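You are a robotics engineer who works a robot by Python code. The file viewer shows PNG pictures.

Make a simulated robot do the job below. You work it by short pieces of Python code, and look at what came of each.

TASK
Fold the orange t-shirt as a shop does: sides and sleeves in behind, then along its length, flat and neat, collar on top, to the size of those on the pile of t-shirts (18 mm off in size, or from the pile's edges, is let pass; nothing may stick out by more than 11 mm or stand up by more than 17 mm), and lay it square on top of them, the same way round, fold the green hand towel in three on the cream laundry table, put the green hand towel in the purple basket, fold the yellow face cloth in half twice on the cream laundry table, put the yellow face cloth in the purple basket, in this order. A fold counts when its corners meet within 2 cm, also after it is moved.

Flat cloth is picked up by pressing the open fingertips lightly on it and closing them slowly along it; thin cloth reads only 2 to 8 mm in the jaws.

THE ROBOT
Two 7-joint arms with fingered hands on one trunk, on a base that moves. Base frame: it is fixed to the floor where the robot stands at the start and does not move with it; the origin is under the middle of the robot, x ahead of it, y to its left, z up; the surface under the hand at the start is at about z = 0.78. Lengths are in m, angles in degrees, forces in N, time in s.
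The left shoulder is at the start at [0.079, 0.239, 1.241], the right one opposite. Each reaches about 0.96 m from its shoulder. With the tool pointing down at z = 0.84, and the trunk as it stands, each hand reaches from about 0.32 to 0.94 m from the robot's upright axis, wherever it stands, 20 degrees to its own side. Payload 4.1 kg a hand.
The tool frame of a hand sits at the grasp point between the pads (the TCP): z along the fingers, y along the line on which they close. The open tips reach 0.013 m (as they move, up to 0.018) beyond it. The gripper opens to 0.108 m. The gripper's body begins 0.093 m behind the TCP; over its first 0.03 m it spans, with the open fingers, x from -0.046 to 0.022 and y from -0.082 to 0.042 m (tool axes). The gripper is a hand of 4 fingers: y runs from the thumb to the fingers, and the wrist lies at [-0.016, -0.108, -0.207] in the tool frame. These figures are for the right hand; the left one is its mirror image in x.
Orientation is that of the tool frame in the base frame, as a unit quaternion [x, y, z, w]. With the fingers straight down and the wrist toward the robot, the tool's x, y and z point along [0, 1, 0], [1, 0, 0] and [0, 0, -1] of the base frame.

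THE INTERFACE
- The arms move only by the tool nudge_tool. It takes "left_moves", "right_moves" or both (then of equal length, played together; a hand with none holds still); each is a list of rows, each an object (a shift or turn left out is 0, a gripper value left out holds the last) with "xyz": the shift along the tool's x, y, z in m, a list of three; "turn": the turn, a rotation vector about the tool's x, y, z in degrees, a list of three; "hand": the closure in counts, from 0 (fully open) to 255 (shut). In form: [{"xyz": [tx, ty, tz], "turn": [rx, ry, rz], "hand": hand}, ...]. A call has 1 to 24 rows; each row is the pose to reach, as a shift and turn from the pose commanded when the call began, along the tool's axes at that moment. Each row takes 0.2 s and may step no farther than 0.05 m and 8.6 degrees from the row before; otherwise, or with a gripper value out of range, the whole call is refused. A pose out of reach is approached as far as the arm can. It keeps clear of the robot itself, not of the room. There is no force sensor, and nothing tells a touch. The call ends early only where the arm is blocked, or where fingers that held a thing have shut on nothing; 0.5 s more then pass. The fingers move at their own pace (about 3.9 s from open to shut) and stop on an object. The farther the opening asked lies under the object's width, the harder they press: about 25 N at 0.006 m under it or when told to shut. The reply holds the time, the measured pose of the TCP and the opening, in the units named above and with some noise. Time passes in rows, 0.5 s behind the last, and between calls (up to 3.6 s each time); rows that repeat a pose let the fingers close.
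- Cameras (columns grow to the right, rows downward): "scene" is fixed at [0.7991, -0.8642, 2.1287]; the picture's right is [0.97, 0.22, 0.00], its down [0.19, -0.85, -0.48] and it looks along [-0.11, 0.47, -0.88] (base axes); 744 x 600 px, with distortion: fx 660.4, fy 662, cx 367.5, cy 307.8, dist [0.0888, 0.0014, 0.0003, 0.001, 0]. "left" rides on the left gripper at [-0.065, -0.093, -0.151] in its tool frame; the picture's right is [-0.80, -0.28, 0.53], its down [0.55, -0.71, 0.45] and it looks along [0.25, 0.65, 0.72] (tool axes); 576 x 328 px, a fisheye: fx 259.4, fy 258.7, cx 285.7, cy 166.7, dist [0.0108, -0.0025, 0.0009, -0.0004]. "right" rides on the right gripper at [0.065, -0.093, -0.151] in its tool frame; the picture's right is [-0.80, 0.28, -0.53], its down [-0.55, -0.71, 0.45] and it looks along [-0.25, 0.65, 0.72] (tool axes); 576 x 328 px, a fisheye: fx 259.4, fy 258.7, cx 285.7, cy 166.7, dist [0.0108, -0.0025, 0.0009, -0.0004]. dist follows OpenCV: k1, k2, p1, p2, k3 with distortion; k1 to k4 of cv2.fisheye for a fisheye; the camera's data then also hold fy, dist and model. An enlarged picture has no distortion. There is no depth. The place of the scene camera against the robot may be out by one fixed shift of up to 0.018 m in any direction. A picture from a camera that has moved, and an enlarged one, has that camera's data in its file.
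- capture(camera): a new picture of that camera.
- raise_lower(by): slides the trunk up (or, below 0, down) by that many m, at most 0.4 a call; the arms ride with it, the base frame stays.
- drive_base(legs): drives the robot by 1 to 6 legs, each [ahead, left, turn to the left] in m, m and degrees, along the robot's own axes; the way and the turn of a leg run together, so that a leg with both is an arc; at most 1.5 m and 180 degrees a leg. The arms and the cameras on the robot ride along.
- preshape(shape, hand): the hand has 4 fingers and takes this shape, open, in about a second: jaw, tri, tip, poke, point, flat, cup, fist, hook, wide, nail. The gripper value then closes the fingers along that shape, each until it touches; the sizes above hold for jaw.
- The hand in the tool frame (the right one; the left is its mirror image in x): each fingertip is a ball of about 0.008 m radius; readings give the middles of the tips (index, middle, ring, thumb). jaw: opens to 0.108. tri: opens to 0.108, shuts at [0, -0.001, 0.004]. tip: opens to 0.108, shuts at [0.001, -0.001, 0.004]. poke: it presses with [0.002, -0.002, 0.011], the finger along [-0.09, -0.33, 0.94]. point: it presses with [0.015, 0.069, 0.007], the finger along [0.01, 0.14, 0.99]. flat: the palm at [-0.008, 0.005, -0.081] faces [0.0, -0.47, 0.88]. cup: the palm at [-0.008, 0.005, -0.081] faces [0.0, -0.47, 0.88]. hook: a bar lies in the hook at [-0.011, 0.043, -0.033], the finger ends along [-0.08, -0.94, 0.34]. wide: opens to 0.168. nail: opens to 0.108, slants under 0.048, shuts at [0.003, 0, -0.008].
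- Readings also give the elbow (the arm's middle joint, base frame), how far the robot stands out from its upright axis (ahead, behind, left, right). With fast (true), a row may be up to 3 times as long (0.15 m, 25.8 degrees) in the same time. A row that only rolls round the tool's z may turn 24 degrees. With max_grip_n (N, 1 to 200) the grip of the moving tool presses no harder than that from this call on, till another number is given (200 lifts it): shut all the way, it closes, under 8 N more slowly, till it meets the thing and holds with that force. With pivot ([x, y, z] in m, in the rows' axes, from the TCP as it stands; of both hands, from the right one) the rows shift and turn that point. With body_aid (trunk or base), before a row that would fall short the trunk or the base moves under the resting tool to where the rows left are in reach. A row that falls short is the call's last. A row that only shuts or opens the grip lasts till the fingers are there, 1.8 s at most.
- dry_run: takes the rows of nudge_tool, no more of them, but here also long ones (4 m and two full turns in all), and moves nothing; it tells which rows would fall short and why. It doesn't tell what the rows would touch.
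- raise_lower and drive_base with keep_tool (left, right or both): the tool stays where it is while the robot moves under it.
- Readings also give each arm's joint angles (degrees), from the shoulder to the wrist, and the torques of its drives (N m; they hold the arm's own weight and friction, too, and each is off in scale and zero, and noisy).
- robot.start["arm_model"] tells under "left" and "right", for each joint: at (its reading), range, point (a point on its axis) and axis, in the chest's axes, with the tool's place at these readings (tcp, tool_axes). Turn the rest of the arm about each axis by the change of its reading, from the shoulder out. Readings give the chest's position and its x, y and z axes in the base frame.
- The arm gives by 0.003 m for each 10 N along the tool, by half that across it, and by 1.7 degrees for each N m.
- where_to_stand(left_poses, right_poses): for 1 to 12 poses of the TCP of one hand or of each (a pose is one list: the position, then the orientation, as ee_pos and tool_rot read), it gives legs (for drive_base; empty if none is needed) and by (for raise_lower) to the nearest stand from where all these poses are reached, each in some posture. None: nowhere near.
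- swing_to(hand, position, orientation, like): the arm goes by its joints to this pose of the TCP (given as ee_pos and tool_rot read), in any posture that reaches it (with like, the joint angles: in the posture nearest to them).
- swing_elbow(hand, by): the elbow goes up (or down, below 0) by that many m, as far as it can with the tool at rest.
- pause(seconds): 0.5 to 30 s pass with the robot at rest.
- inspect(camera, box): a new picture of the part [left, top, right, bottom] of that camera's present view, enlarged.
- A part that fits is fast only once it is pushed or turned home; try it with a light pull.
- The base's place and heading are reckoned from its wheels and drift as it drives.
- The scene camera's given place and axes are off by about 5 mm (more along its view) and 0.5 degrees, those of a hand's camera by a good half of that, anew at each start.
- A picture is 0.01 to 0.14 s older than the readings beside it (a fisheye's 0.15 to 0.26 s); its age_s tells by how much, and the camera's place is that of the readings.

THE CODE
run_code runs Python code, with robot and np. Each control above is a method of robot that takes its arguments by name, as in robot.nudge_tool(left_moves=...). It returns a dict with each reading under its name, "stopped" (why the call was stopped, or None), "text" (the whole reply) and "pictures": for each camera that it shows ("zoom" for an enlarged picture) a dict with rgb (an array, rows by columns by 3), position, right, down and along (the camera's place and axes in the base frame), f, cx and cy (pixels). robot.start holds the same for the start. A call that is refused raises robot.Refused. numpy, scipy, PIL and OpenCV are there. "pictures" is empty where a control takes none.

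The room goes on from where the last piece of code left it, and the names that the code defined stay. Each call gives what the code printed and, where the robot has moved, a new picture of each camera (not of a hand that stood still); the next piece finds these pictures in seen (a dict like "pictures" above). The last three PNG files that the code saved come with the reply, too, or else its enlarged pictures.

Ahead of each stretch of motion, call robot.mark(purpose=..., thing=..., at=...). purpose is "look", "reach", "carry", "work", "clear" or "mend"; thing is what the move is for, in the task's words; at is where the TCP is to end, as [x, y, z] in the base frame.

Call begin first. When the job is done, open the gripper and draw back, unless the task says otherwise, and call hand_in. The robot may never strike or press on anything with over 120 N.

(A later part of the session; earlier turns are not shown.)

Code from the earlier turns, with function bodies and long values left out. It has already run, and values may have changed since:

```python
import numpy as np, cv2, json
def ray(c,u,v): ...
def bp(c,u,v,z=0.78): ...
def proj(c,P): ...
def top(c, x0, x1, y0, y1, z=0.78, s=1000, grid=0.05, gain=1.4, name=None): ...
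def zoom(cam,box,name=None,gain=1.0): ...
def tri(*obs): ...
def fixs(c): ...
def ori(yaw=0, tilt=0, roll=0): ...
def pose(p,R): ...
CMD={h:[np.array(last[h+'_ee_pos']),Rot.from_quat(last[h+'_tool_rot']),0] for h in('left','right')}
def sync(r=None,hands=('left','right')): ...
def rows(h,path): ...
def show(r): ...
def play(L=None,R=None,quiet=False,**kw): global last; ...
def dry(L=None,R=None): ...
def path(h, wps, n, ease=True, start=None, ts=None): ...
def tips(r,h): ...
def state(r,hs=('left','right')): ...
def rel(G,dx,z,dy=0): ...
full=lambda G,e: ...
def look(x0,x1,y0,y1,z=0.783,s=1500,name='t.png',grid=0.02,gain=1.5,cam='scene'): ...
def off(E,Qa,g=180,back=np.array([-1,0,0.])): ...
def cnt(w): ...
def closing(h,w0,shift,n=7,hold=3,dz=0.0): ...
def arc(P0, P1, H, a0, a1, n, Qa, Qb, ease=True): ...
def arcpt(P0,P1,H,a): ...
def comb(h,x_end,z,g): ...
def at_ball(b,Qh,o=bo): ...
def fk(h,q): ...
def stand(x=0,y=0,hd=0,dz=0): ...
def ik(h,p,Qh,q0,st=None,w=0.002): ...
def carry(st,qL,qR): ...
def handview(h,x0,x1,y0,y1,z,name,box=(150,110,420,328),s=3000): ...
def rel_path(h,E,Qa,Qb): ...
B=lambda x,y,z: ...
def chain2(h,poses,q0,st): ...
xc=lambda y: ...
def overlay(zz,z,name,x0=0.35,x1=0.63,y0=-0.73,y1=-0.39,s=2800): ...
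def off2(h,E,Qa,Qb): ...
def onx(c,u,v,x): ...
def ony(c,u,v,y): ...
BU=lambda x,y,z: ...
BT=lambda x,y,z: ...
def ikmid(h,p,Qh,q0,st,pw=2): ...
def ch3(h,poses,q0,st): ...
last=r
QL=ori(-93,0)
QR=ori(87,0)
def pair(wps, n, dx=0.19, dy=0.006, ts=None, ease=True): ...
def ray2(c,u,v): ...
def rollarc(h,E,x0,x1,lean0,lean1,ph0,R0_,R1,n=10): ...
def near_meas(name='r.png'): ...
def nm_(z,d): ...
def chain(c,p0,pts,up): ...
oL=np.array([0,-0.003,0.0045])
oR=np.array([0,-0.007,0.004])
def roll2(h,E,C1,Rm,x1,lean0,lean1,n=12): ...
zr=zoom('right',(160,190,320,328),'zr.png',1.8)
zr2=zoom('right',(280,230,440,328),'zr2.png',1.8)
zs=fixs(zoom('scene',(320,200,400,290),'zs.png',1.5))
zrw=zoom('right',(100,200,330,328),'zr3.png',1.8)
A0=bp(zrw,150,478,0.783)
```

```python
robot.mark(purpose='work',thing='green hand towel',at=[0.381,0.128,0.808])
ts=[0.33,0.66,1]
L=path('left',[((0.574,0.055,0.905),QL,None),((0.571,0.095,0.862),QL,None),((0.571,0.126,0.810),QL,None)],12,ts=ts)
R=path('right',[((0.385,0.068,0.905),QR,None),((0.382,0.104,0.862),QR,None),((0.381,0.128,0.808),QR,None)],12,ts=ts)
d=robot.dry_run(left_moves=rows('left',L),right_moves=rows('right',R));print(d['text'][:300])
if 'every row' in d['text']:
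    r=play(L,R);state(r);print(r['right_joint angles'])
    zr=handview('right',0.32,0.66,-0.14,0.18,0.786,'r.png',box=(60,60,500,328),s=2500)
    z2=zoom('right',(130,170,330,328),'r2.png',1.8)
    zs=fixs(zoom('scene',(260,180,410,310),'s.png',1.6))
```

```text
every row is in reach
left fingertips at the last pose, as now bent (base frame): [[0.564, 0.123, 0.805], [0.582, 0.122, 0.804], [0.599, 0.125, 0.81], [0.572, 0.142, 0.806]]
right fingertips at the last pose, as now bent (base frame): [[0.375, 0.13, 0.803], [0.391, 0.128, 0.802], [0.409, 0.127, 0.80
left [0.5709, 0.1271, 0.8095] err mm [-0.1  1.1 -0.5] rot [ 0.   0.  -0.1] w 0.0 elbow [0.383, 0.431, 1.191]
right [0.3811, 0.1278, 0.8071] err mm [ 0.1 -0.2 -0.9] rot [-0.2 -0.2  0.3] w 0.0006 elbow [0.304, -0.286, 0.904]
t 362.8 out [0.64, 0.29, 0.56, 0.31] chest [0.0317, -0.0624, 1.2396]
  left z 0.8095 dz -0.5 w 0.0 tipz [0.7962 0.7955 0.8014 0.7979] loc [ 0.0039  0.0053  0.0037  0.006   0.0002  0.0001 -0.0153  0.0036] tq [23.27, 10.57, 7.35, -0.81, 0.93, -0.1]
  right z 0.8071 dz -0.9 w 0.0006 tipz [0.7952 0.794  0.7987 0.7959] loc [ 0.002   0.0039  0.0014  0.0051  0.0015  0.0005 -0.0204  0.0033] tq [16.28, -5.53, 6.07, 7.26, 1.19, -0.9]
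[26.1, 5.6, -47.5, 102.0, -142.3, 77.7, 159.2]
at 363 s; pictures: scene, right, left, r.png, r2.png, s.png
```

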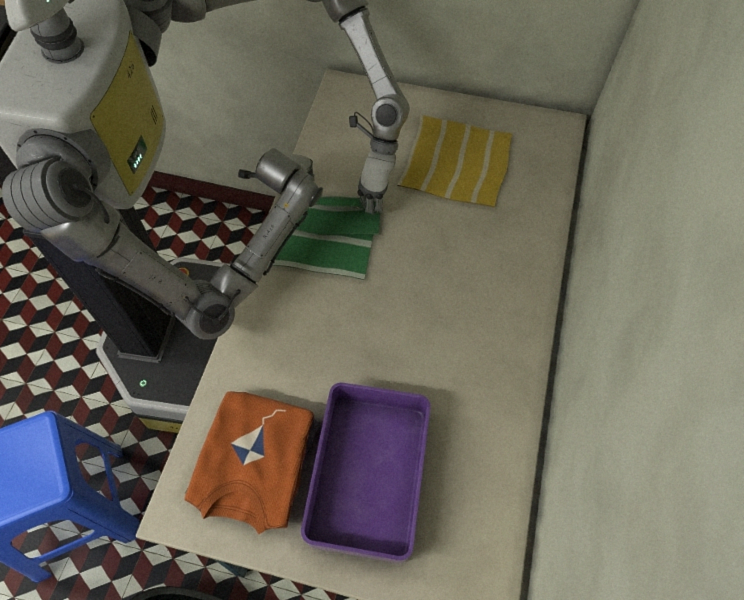

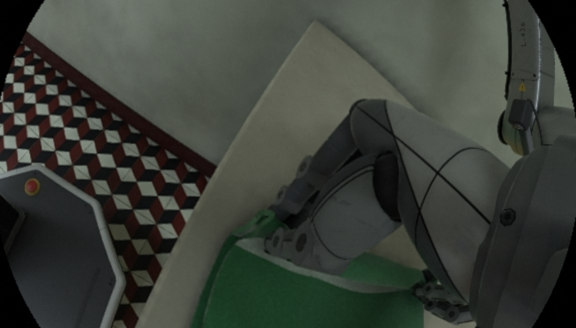

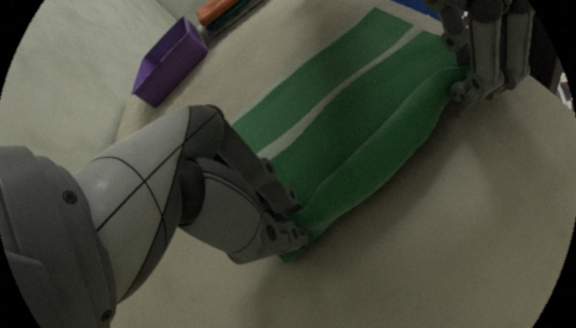

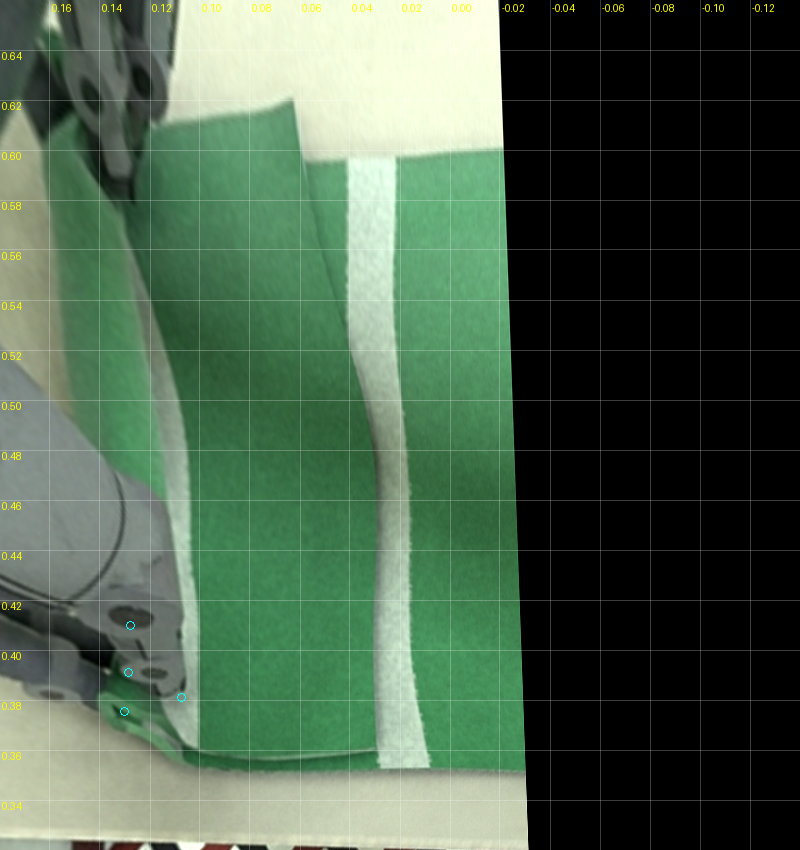

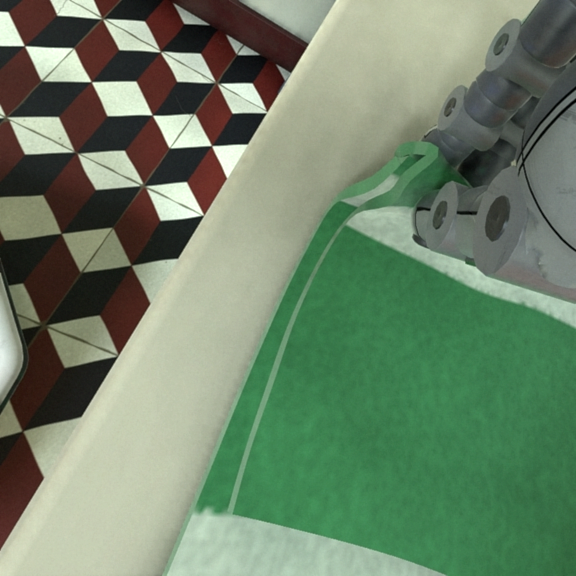

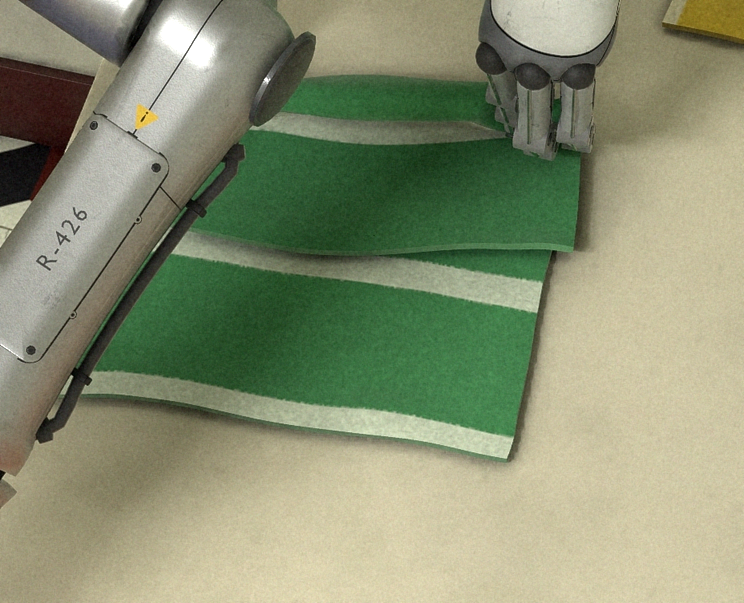

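```python
def hv2px(c,x,y,z=0.786):
    return proj(c,[[x,y,z]])[0]
def hvp(u,v,x1,y1,s): return x1-v/s,y1-u/s
p=hv2px(zr,*hvp(293,98,0.66,0.18,2500));print('Bfar',tri((zr,*p),(zs,573,250)))
p=hv2px(zr,*hvp(347,157,0.66,0.18,2500));print('st2in far',tri((zr,*p),(zs,543,283)))
p=hv2px(zr,*hvp(396,157,0.66,0.18,2500));print('st2out far',tri((zr,*p),(zs,536,313)))
nm_(zs,dict(Afar=(509,459,0.784),st2in=(543,283,0.784),Amid=(60,394,0.784)))
nm_(z2,dict(Bn=(232,514,0.788),st2in=(197,512,0.784),st4=(347,226,0.79),st3=(338,200,0.788)))
zl=handview('left',0.32,0.66,-0.14,0.18,0.786,'l.png',box=(200,0,576,328),s=2500)
z3=zoom('left',(225,120,345,280),'l2.png',2.2)
```

```text
Bfar (array([0.6114, 0.0604, 0.7898]), array([0.0021, 0.0021]))
st2in far (array([0.5996, 0.0399, 0.7834]), array([0.0016, 0.0016]))
st2out far (array([0.6002, 0.0203, 0.7833]), array([0.0014, 0.0014]))
Afar [ 0.606 -0.072  0.784] [ 0.607 -0.075  0.788]
st2in [0.599 0.038 0.784] [0.6   0.035 0.788]
Amid [ 0.371 -0.085  0.784] [ 0.372 -0.088  0.788]
Bn [0.361 0.029 0.788] [0.36  0.03  0.792]
st2in [0.354 0.028 0.784] [0.353 0.028 0.788]
st4 [0.36  0.099 0.79 ] [0.359 0.098 0.794]
st3 [0.355 0.106 0.788] [0.354 0.104 0.792]
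at 363 s; pictures: l.png, l2.png
```

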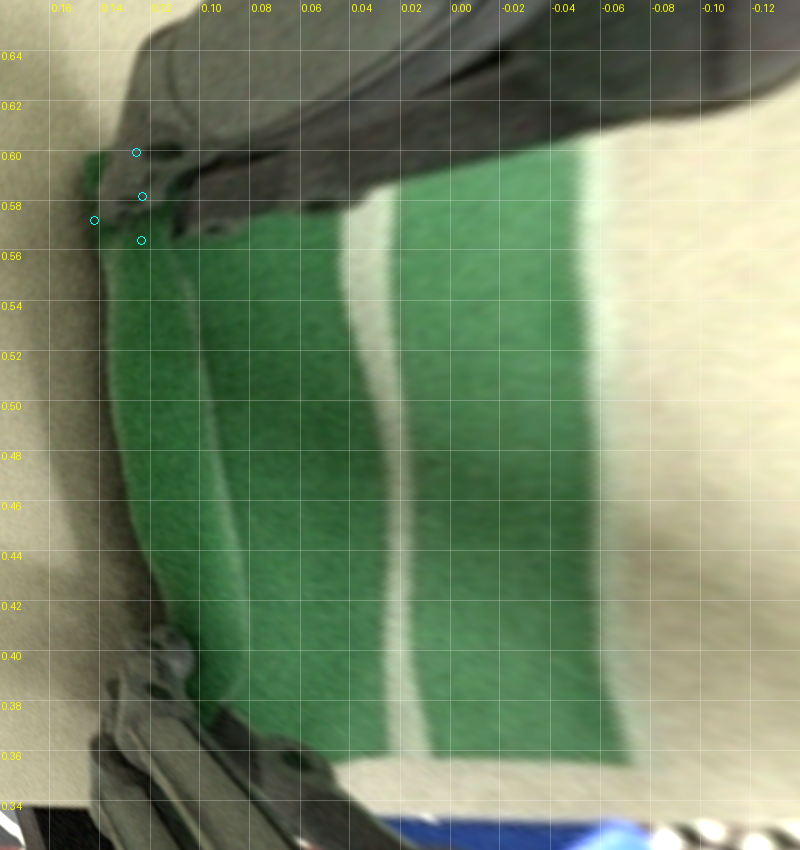

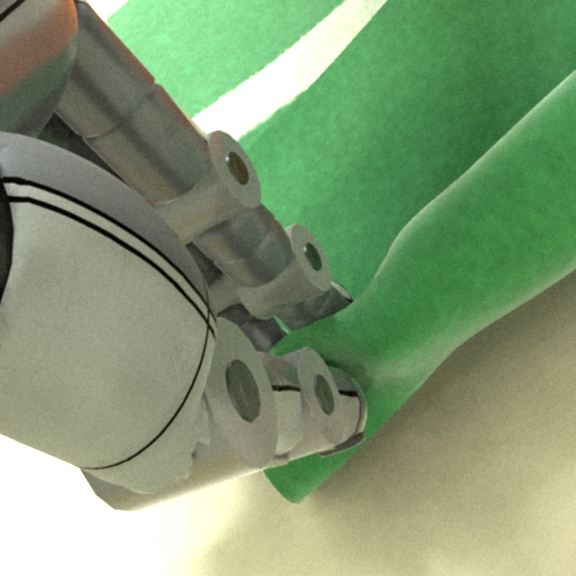

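```python
robot.mark(purpose='work',thing='green hand towel',at=[0.380,-0.035,0.806])
L=roll2('left',0.053,(-0.047,0.801),0.102,0.571,0,-25);R=roll2('right',0.033,(-0.040,0.801),0.092,0.380,0,-22)
print(np.round([l[0] for l in L],3));print(np.round([l[0] for l in R],3))
d=robot.dry_run(left_moves=rows('left',L),right_moves=rows('right',R));print(d['text'][:200])
if 'every row' in d['text']:
    r=play(L,R);state(r)
    z1=zoom('right',(170,110,340,300),'r.png',1.8)
    zl=handview('left',0.32,0.66,-0.14,0.12,0.790,'l.png',box=(200,0,576,328),s=2500)
    zs=fixs(zoom('scene',(260,200,410,320),'s.png',1.6))
```

```text
[[ 0.571  0.127  0.824]
 [ 0.571  0.124  0.842]
 [ 0.571  0.116  0.863]
 [ 0.571  0.097  0.88 ]
 [ 0.571  0.072  0.889]
 [ 0.571  0.044  0.891]
 [ 0.571  0.017  0.886]
 [ 0.571 -0.008  0.874]
 [ 0.571 -0.027  0.857]
 [ 0.571 -0.04   0.838]
 [ 0.571 -0.048  0.82 ]
 [ 0.571 -0.052  0.804]]
[[ 0.381  0.124  0.822]
 [ 0.381  0.117  0.838]
 [ 0.381  0.105  0.855]
 [ 0.381  0.086  0.869]
 [ 0.381  0.063  0.876]
 [ 0.381  0.039  0.877]
 [ 0.381  0.016  0.872]
 [ 0.38  -0.003  0.862]
 [ 0.38  -0.018  0.848]
 [ 0.38  -0.028  0.833]
 [ 0.38  -0.033  0.819]
 [ 0.38  -0.035  0.807]]
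every row is in reach
left fingertips at the last pose, as now bent (base frame): [[0.564, -0.052, 0.798], [0.582, -0.053, 0.797], [0.599, -0.052, 0.804], [0.572, -0.036, 0.807]]
right fingertips at t
left [0.5709, -0.0514, 0.8036] err mm [ 0.1  0.2 -0.2] rot [-0.   0.1  0.1] w 0.0 elbow [0.487, 0.186, 1.262]
right [0.3813, -0.0372, 0.8085] err mm [ 1.  -2.2  1.2] rot [ 0.1 -0.3 -0.2] w 0.0 elbow [0.177, -0.469, 0.901]
t 366.5 out [0.67, 0.29, 0.31, 0.49] chest [0.0313, -0.0653, 1.2395]
  left z 0.8036 dz -0.2 w 0.0 tipz [0.7893 0.7901 0.7954 0.7978] loc [ 0.0031  0.0055  0.0026  0.0048  0.0002  0.0001 -0.0157  0.0049] tq [25.53, 9.44, 5.88, -4.24, 0.74, -0.09]
  right z 0.8085 dz 1.2 w 0.0 tipz [0.7972 0.7962 0.799  0.7905] loc [ 0.0006  0.0037  0.0035  0.0061  0.0004  0.0019 -0.0181  0.0034] tq [7.97, 4.72, 4.26, 5.71, 0.78, -0.09]
at 366 s; pictures: scene, right, left, r.png, l.png, s.png
```

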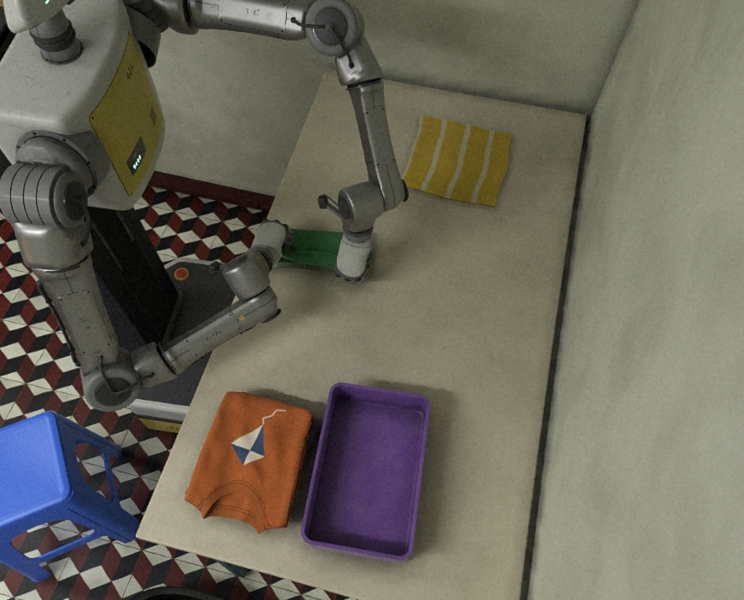

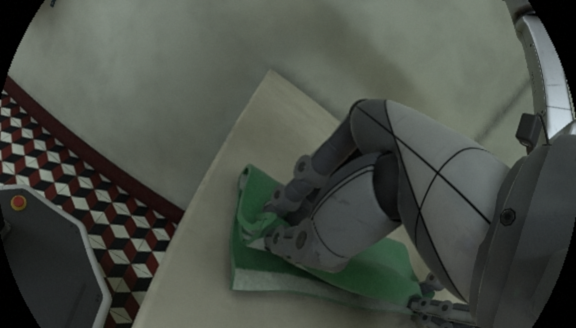

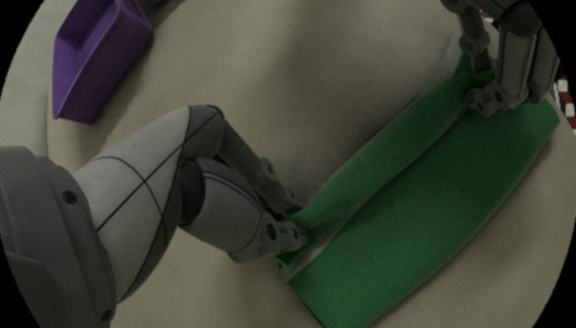

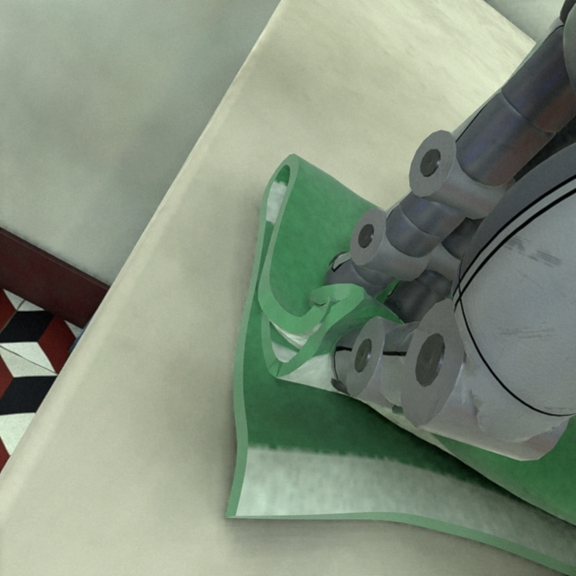

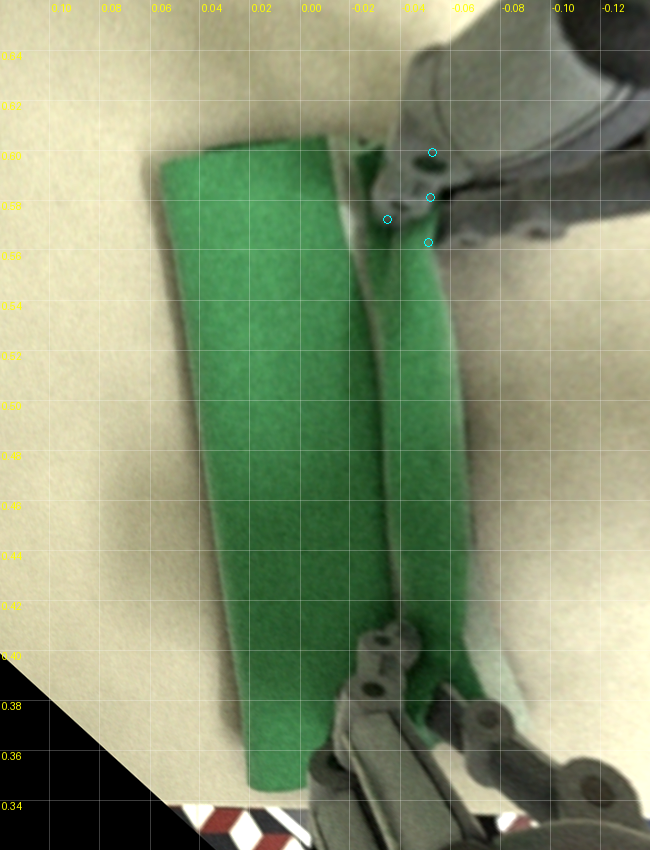

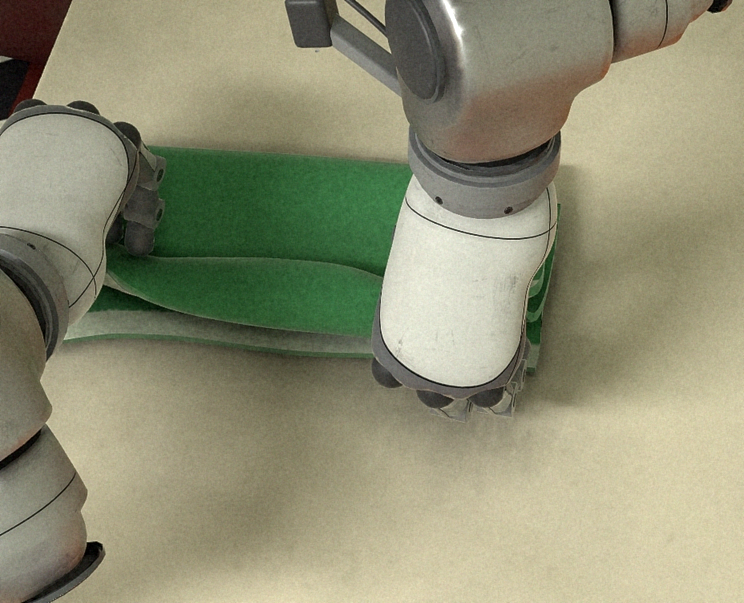

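```python
nm_(z1,dict(An=(233,515,0.784),st1=(246,448,0.784),st2out=(270,222,0.784),st2in=(278,180,0.786),fold=(293,157,0.795),st3=(268,322,0.795),st4out=(280,375,0.788),st3up=(320,318,0.803),loop=(345,288,0.815)))
z2=zoom('right',(228,150,298,250),'r2.png',1.8)
z3=zoom('left',(255,200,345,328),'l2.png',2.4)
z4=fixs(zoom('scene',(355,235,385,285),'s2.png',1.8))
print(tips(last,'right'))
```

```text
An [ 0.363 -0.095  0.784] [ 0.361 -0.097  0.788]
st1 [ 0.363 -0.079  0.784] [ 0.361 -0.082  0.788]
st2out [0.354 0.    0.784] [ 0.352 -0.005  0.788]
st2in [0.352 0.021 0.786] [0.35  0.015 0.79 ]
fold [0.351 0.025 0.795] [0.35  0.018 0.799]
st3 [ 0.356 -0.052  0.795] [ 0.355 -0.056  0.799]
st4out [ 0.366 -0.059  0.788] [ 0.364 -0.063  0.792]
st3up [ 0.367 -0.05   0.803] [ 0.364 -0.055  0.807]
loop [ 0.366 -0.05   0.815] [ 0.363 -0.056  0.819]
[[ 0.3716 -0.0347  0.8052]
 [ 0.3915 -0.0322  0.8042]
 [ 0.4092 -0.0377  0.807 ]
 [ 0.3809 -0.0527  0.7985]]
at 366 s; pictures: r2.png, l2.png, s2.png
```

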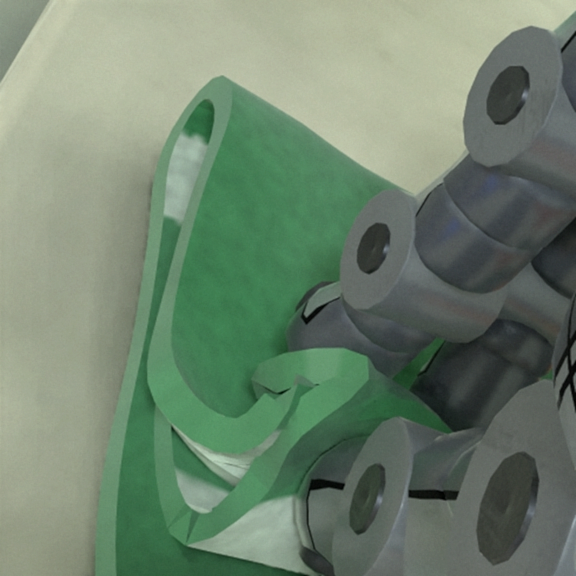

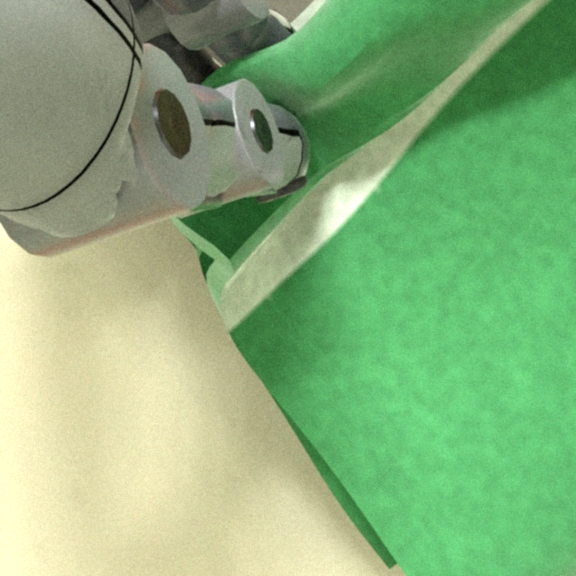

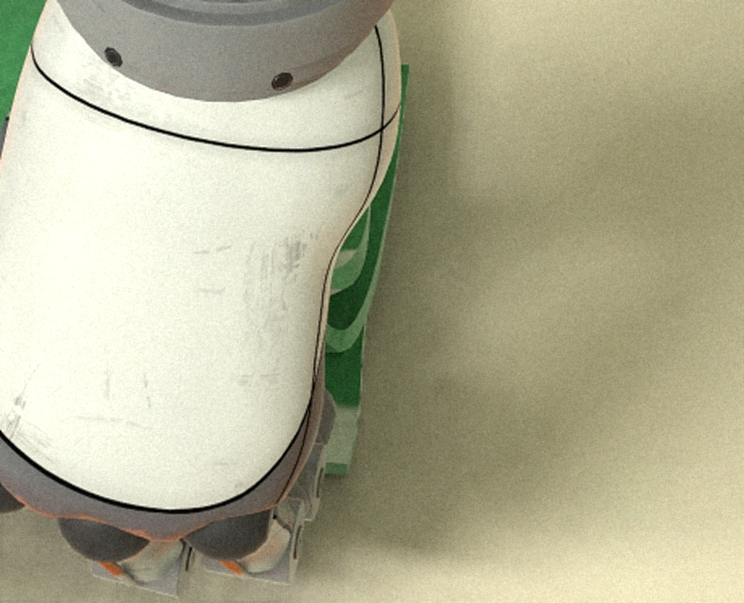

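```python
print('Afar',np.round(bp(z4,347,475,0.783),3))
robot.mark(purpose='mend',thing='green hand towel',at=[0.384,-0.022,0.808])
def bw(h,x,y,z,a):
    Q=ori(-93,a) if h=='left' else ori(87,-a)
    return (at_ball([x,y,z],Q,oL if h=='left' else oR),Q,None)
ts=[0.3,0.66,1]
L=path('left',[bw('left',0.572,-0.026,0.842,-18),bw('left',0.572,0.030,0.880,-8),bw('left',0.572,0.078,0.872,0)],9,ts=ts)
R=path('right',[bw('right',0.381,-0.026,0.843,-16),bw('right',0.381,0.022,0.870,-7),bw('right',0.381,0.070,0.850,0)],9,ts=ts)
ts=[0.28,0.55,0.8,1]
L+=path('left',[bw('left',0.572,0.042,0.876,-7),bw('left',0.573,0.000,0.862,-14),bw('left',0.574,-0.030,0.830,-21),bw('left',0.574,-0.043,0.803,-25)],10,ts=ts,start=(L[-1][0],L[-1][1],255))
R+=path('right',[bw('right',0.381,0.038,0.856,-6),bw('right',0.382,0.008,0.846,-12),bw('right',0.383,-0.014,0.825,-18),bw('right',0.384,-0.026,0.804,-22)],10,ts=ts,start=(R[-1][0],R[-1][1],255))
d=robot.dry_run(left_moves=rows('left',L),right_moves=rows('right',R));print(d['text'][:200])
if 'every row' in d['text']:
    r=play(L,R);state(r)
    z1=zoom('right',(170,110,340,300),'r.png',1.8)
    zl=handview('left',0.32,0.66,-0.14,0.12,0.790,'l.png',box=(200,0,576,328),s=2500)
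    zs=fixs(zoom('scene',(260,200,410,320),'s.png',1.6))
```

```text
Afar [ 0.611 -0.057  0.783]
every row is in reach
left fingertips at the last pose, as now bent (base frame): [[0.567, -0.047, 0.8], [0.585, -0.048, 0.8], [0.602, -0.049, 0.806], [0.575, -0.031, 0.808]]
right fingertips at the l
left [0.5741, -0.0472, 0.8057] err mm [ 0.3  0.4 -0.1] rot [-0.   0.1  0.1] w 0.0 elbow [0.487, 0.19, 1.264]
right [0.3845, -0.0238, 0.8106] err mm [ 0.2 -2.8  0.3] rot [ 0.   0.1 -0. ] w 0.0 elbow [0.192, -0.462, 0.901]
t 370.8 out [0.67, 0.29, 0.31, 0.49] chest [0.0313, -0.0656, 1.2392]
  left z 0.8057 dz -0.1 w 0.0 tipz [0.7937 0.7901 0.7975 0.7999] loc [ 0.0017  0.0036  0.0039  0.0066  0.0002  0.0001 -0.0165  0.0053] tq [25.84, 8.95, 5.84, -3.27, 0.77, -0.18]
  right z 0.8106 dz 0.3 w 0.0 tipz [0.7994 0.7982 0.8021 0.7937] loc [ 0.0006  0.0037  0.0035  0.0061  0.0008  0.0008 -0.0169  0.0028] tq [9.64, 4.27, 5.38, 5.87, 0.74, -0.65]
at 371 s; pictures: scene, right, left, r.png, l.png, s.png
```

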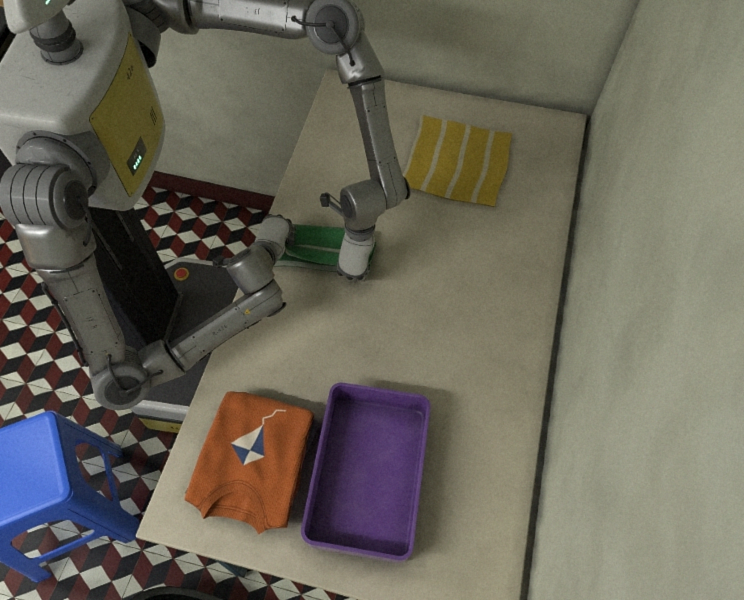

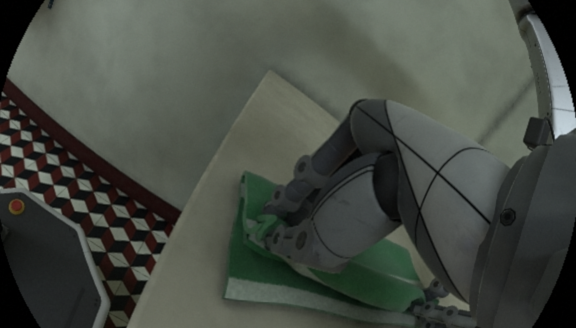

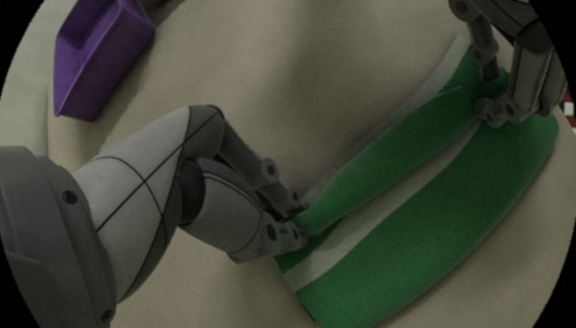

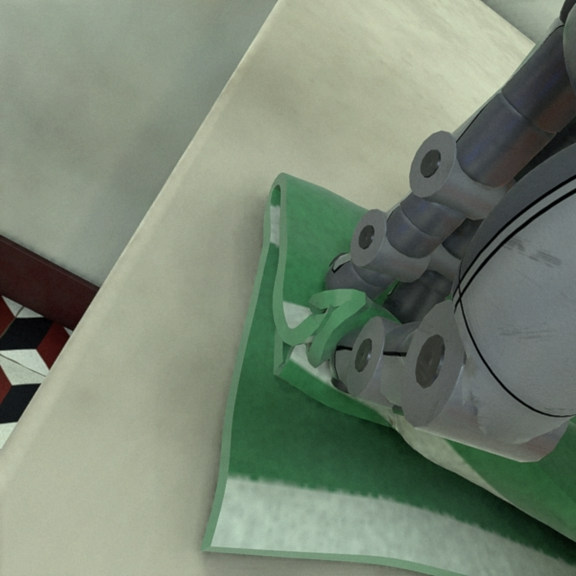

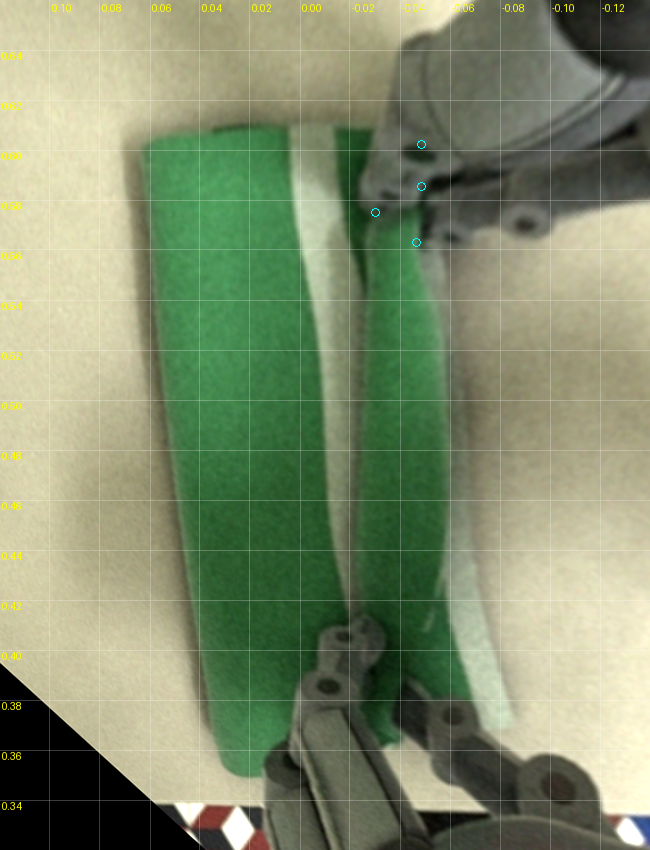

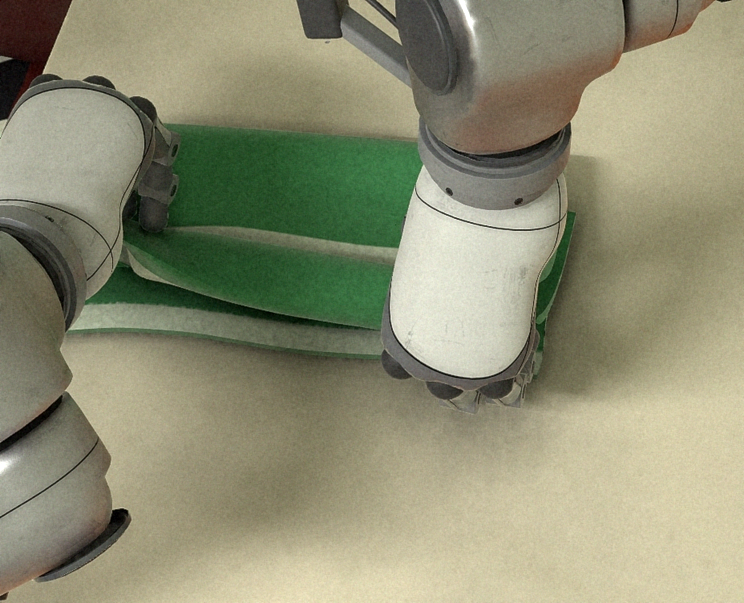

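```python
nm_(z1,dict(An=(208,548,0.784),st1=(227,477,0.784),st2out=(268,243,0.784),st2in=(274,208,0.786),fold=(280,176,0.795),st3=(282,301,0.795),Bcurl=(278,372,0.788),st4out=(291,345,0.795)))
z2=zoom('right',(228,160,298,260),'r2.png',1.8)
z3=zoom('left',(255,200,345,328),'l2.png',2.4)
z4=fixs(zoom('scene',(355,230,390,285),'s2.png',1.8))
```

```text
An [ 0.364 -0.088  0.784] [ 0.362 -0.09   0.788]
st1 [ 0.364 -0.072  0.784] [ 0.362 -0.075  0.788]
st2out [0.359 0.007 0.784] [0.357 0.002 0.788]
st2in [0.357 0.022 0.786] [0.355 0.017 0.79 ]
fold [0.353 0.027 0.795] [0.351 0.021 0.799]
st3 [ 0.363 -0.026  0.795] [ 0.361 -0.031  0.799]
Bcurl [ 0.369 -0.043  0.788] [ 0.367 -0.046  0.792]
st4out [ 0.368 -0.039  0.795] [ 0.366 -0.043  0.799]
at 371 s; pictures: r2.png, l2.png, s2.png
```

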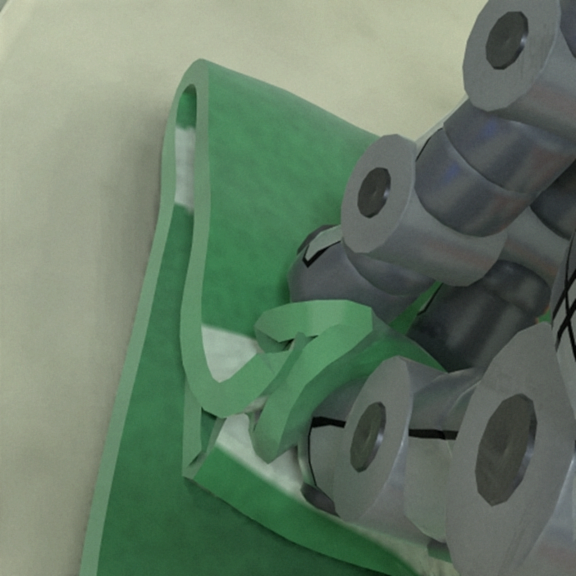

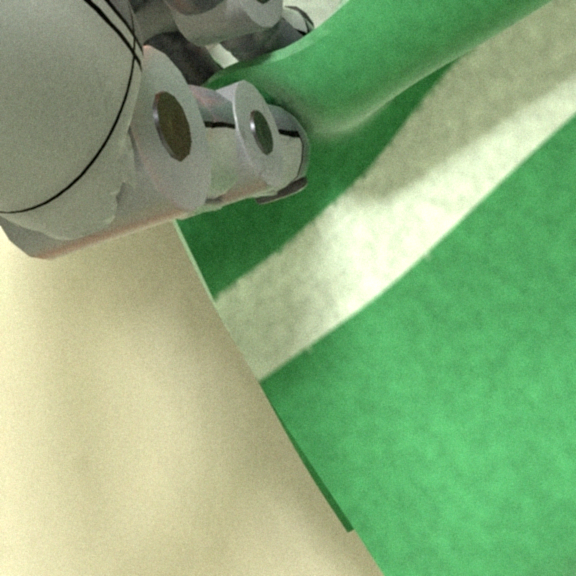

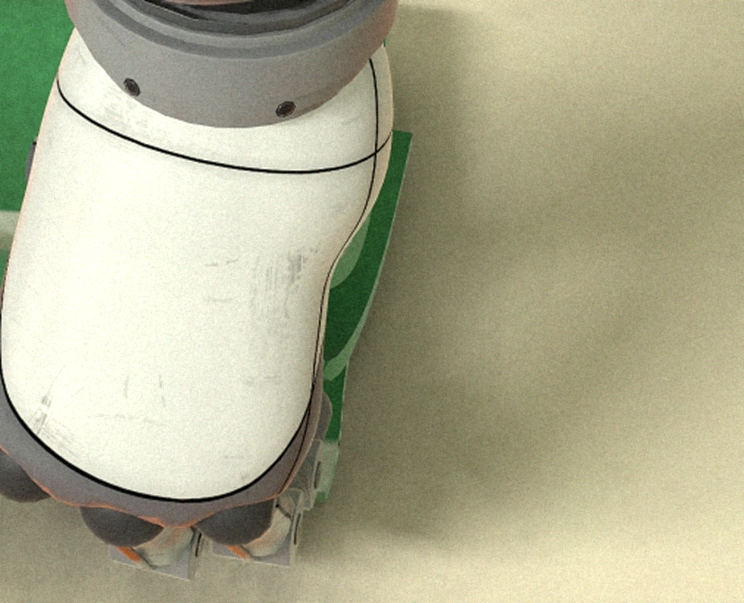

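```python
print('Bfar',tri((z3,350,531),(z4,411,132)))
robot.mark(purpose='mend',thing='green hand towel',at=[0.382,0.102,0.839])
ts=[0.22,0.5,0.77,1]
L=path('left',[bw('left',0.573,-0.020,0.845,-18),bw('left',0.571,0.035,0.880,-9),bw('left',0.569,0.095,0.880,-1),bw('left',0.568,0.140,0.850,5)],12,ts=ts)
R=path('right',[bw('right',0.383,-0.012,0.842,-16),bw('right',0.382,0.025,0.864,-8),bw('right',0.381,0.066,0.857,-1),bw('right',0.381,0.097,0.833,3)],12,ts=ts)
d=robot.dry_run(left_moves=rows('left',L),right_moves=rows('right',R));print(d['text'][:200])
if 'every row' in d['text']:
    r=play(L,R);state(r)
    zr=handview('right',0.32,0.66,-0.14,0.18,0.786,'r.png',box=(60,60,500,328),s=2500)
    z2=zoom('right',(130,170,330,328),'r2.png',1.8)
    zs=fixs(zoom('scene',(260,180,410,310),'s.png',1.6))
```

```text
Bfar (array([0.6103, 0.0368, 0.7853]), array([0.0002, 0.0002]))
every row is in reach
left fingertips at the last pose, as now bent (base frame): [[0.557, 0.137, 0.851], [0.579, 0.133, 0.849], [0.596, 0.137, 0.855], [0.569, 0.154, 0.848]]
right fingertips at the l
left [0.5681, 0.1399, 0.8544] err mm [ 0.2  2.5 -0.3] rot [-0.2 -0.   0.1] w 0.0 elbow [0.359, 0.457, 1.204]
right [0.3816, 0.1047, 0.8363] err mm [ 0.2  0.5 -0.3] rot [-0.1 -0.2  0. ] w 0.0 elbow [0.327, -0.295, 0.917]
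t 373.7 out [0.64, 0.29, 0.58, 0.32] chest [0.0318, -0.0619, 1.2396]
  left z 0.8544 dz -0.3 w 0.0 tipz [0.8422 0.8412 0.8463 0.84  ] loc [ 0.0037  0.0045  0.0052  0.0057  0.0002  0.0001 -0.0138  0.0052] tq [23.74, 11.66, 8.58, -1.33, 1.07, -0.45]
  right z 0.8363 dz -0.3 w 0.0 tipz [0.8247 0.8231 0.8276 0.8261] loc [ 0.0008  0.0035  0.0018  0.0051  0.0008  0.0008 -0.0178  0.0032] tq [15.72, -4.17, 5.54, 6.71, 1.39, -0.59]
at 374 s; pictures: scene, right, left, r.png, r2.png, s.png
```

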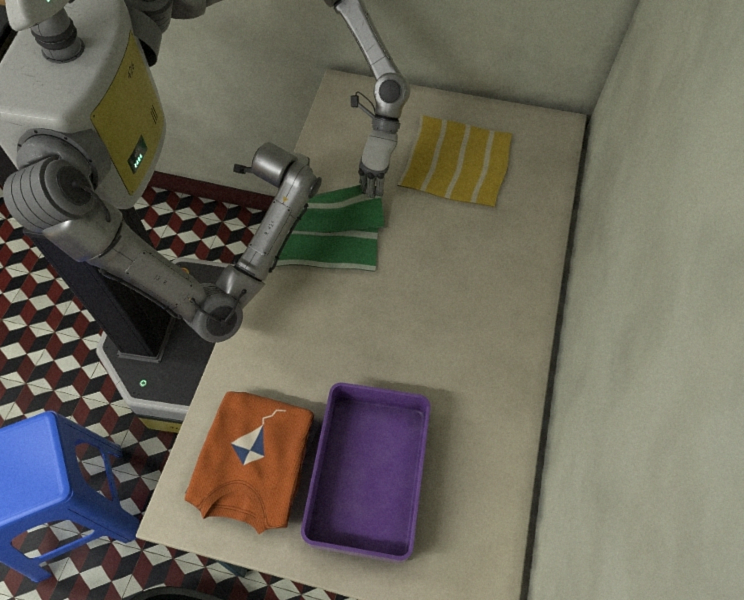

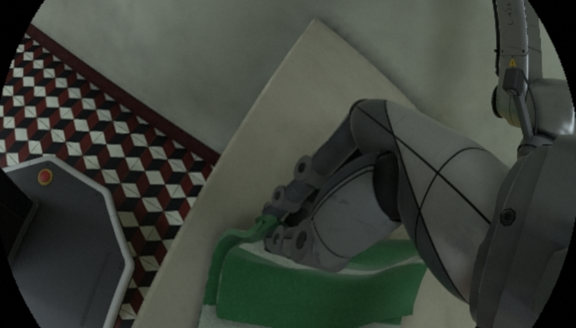

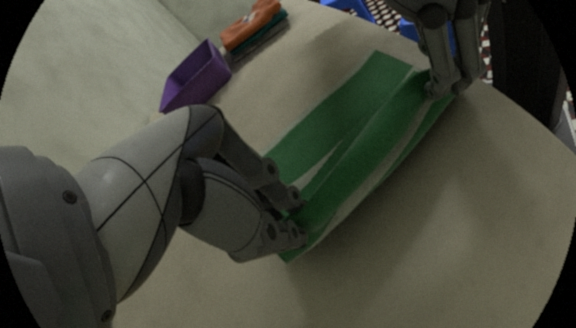

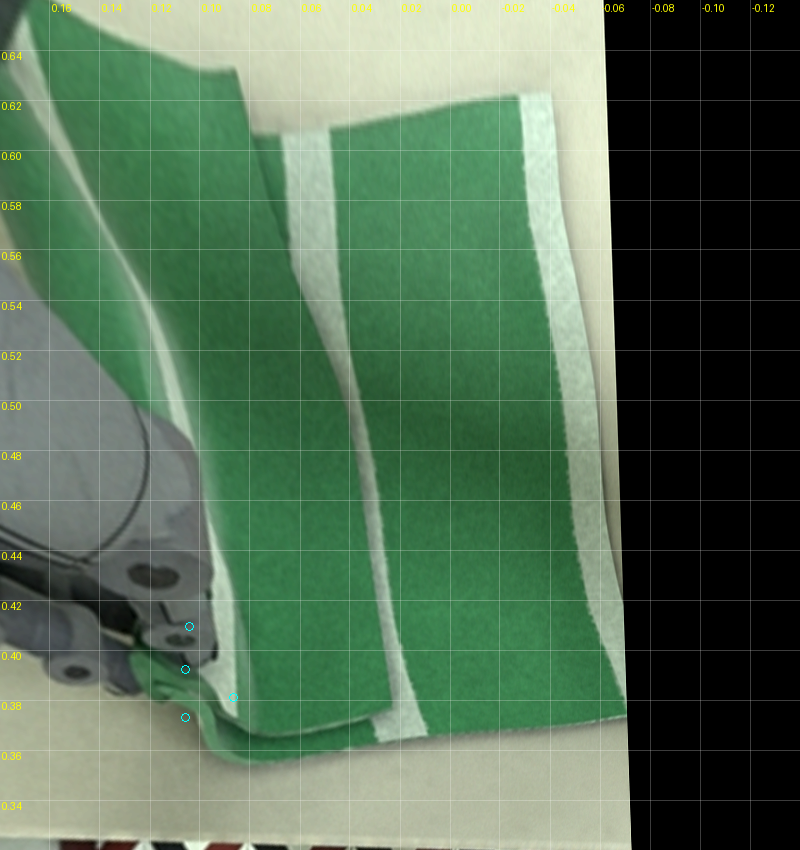

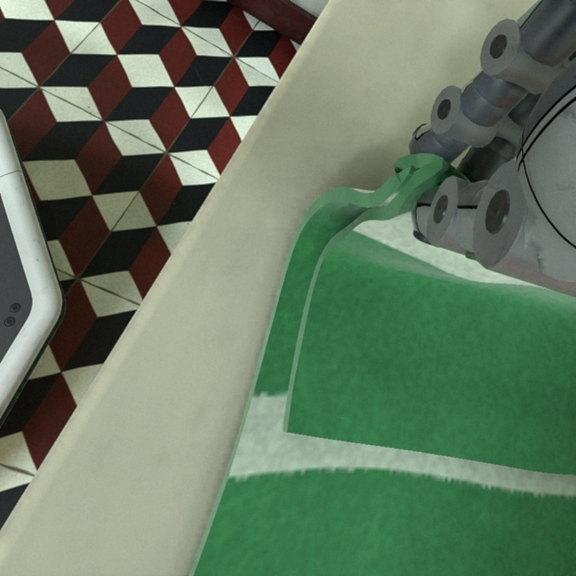

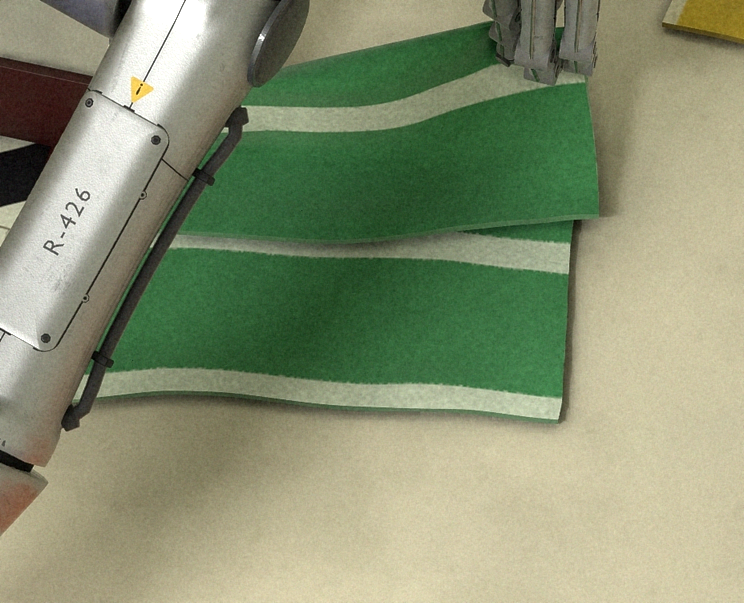

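```python
robot.mark(purpose='mend',thing='green hand towel',at=[0.402,0.03,0.825])
L=path('left',[bw('left',0.568,0.160,0.826,3)],5)
R=path('right',[bw('right',0.381,0.122,0.820,2),bw('right',0.381,0.140,0.803,0)],5,ts=[0.55,1])
r=play(L,R,quiet=True)
PR=CMD['right'][0].copy();g=cnt(0.02)
R=[(PR,QR,g)]*2+path('right',[(PR+[0,-0.002,0.034],QR,None),((0.392,0.09,0.842),QR,None),((0.402,0.03,0.825),ori(87,3),226)],9,start=(PR,QR,g),ts=[0.3,0.62,1])
d=robot.dry_run(right_moves=rows('right',R));print(d['text'][:100])
r=play(None,R);state(r);print(tips(r,'right'))
zr=handview('right',0.32,0.66,-0.10,0.22,0.786,'r.png',box=(60,60,500,328),s=2500)
zl=handview('left',0.32,0.66,-0.10,0.22,0.786,'l.png',box=(200,0,576,328),s=2500)
z2=zoom('right',(170,110,330,300),'r2.png',1.8)
```

```text
every row is in reach
right fingertips at the last pose, as now bent (base frame): [[0.393, 0.03, 0.
left [0.5683, 0.1578, 0.8307] err mm [0.4 0.6 0. ] rot [ 0.1  0.1 -0.3] w 0.0 elbow [0.358, 0.456, 1.195]
right [0.4019, 0.0285, 0.8237] err mm [-0.1 -1.5 -1.3] rot [-0.1  0.2  0.3] w 0.0134 elbow [0.298, -0.384, 0.912]
t 379.2 out [0.63, 0.29, 0.58, 0.41] chest [0.0317, -0.0631, 1.2398]
  left z 0.8307 dz 0.0 w 0.0 tipz [0.8189 0.8172 0.8225 0.8168] loc [ 0.002   0.0039  0.0052  0.0057  0.0002  0.0001 -0.0136  0.0052] tq [22.36, 10.37, 7.65, -0.61, 1.06, 0.22]
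  right z 0.8237 dz -1.3 w 0.0134 tipz [0.8121 0.813  0.8153 0.8136] loc [ 0.0124  0.0042  0.0135  0.0033  0.0142  0.001  -0.0124  0.0015] tq [17.21, -0.99, 6.61, 6.33, 1.12, -1.03]
[[0.3947 0.0415 0.8201]
 [0.4127 0.0416 0.821 ]
 [0.4306 0.0414 0.8233]
 [0.4002 0.0163 0.8216]]
at 379 s; pictures: scene, right, left, r.png, l.png, r2.png
```

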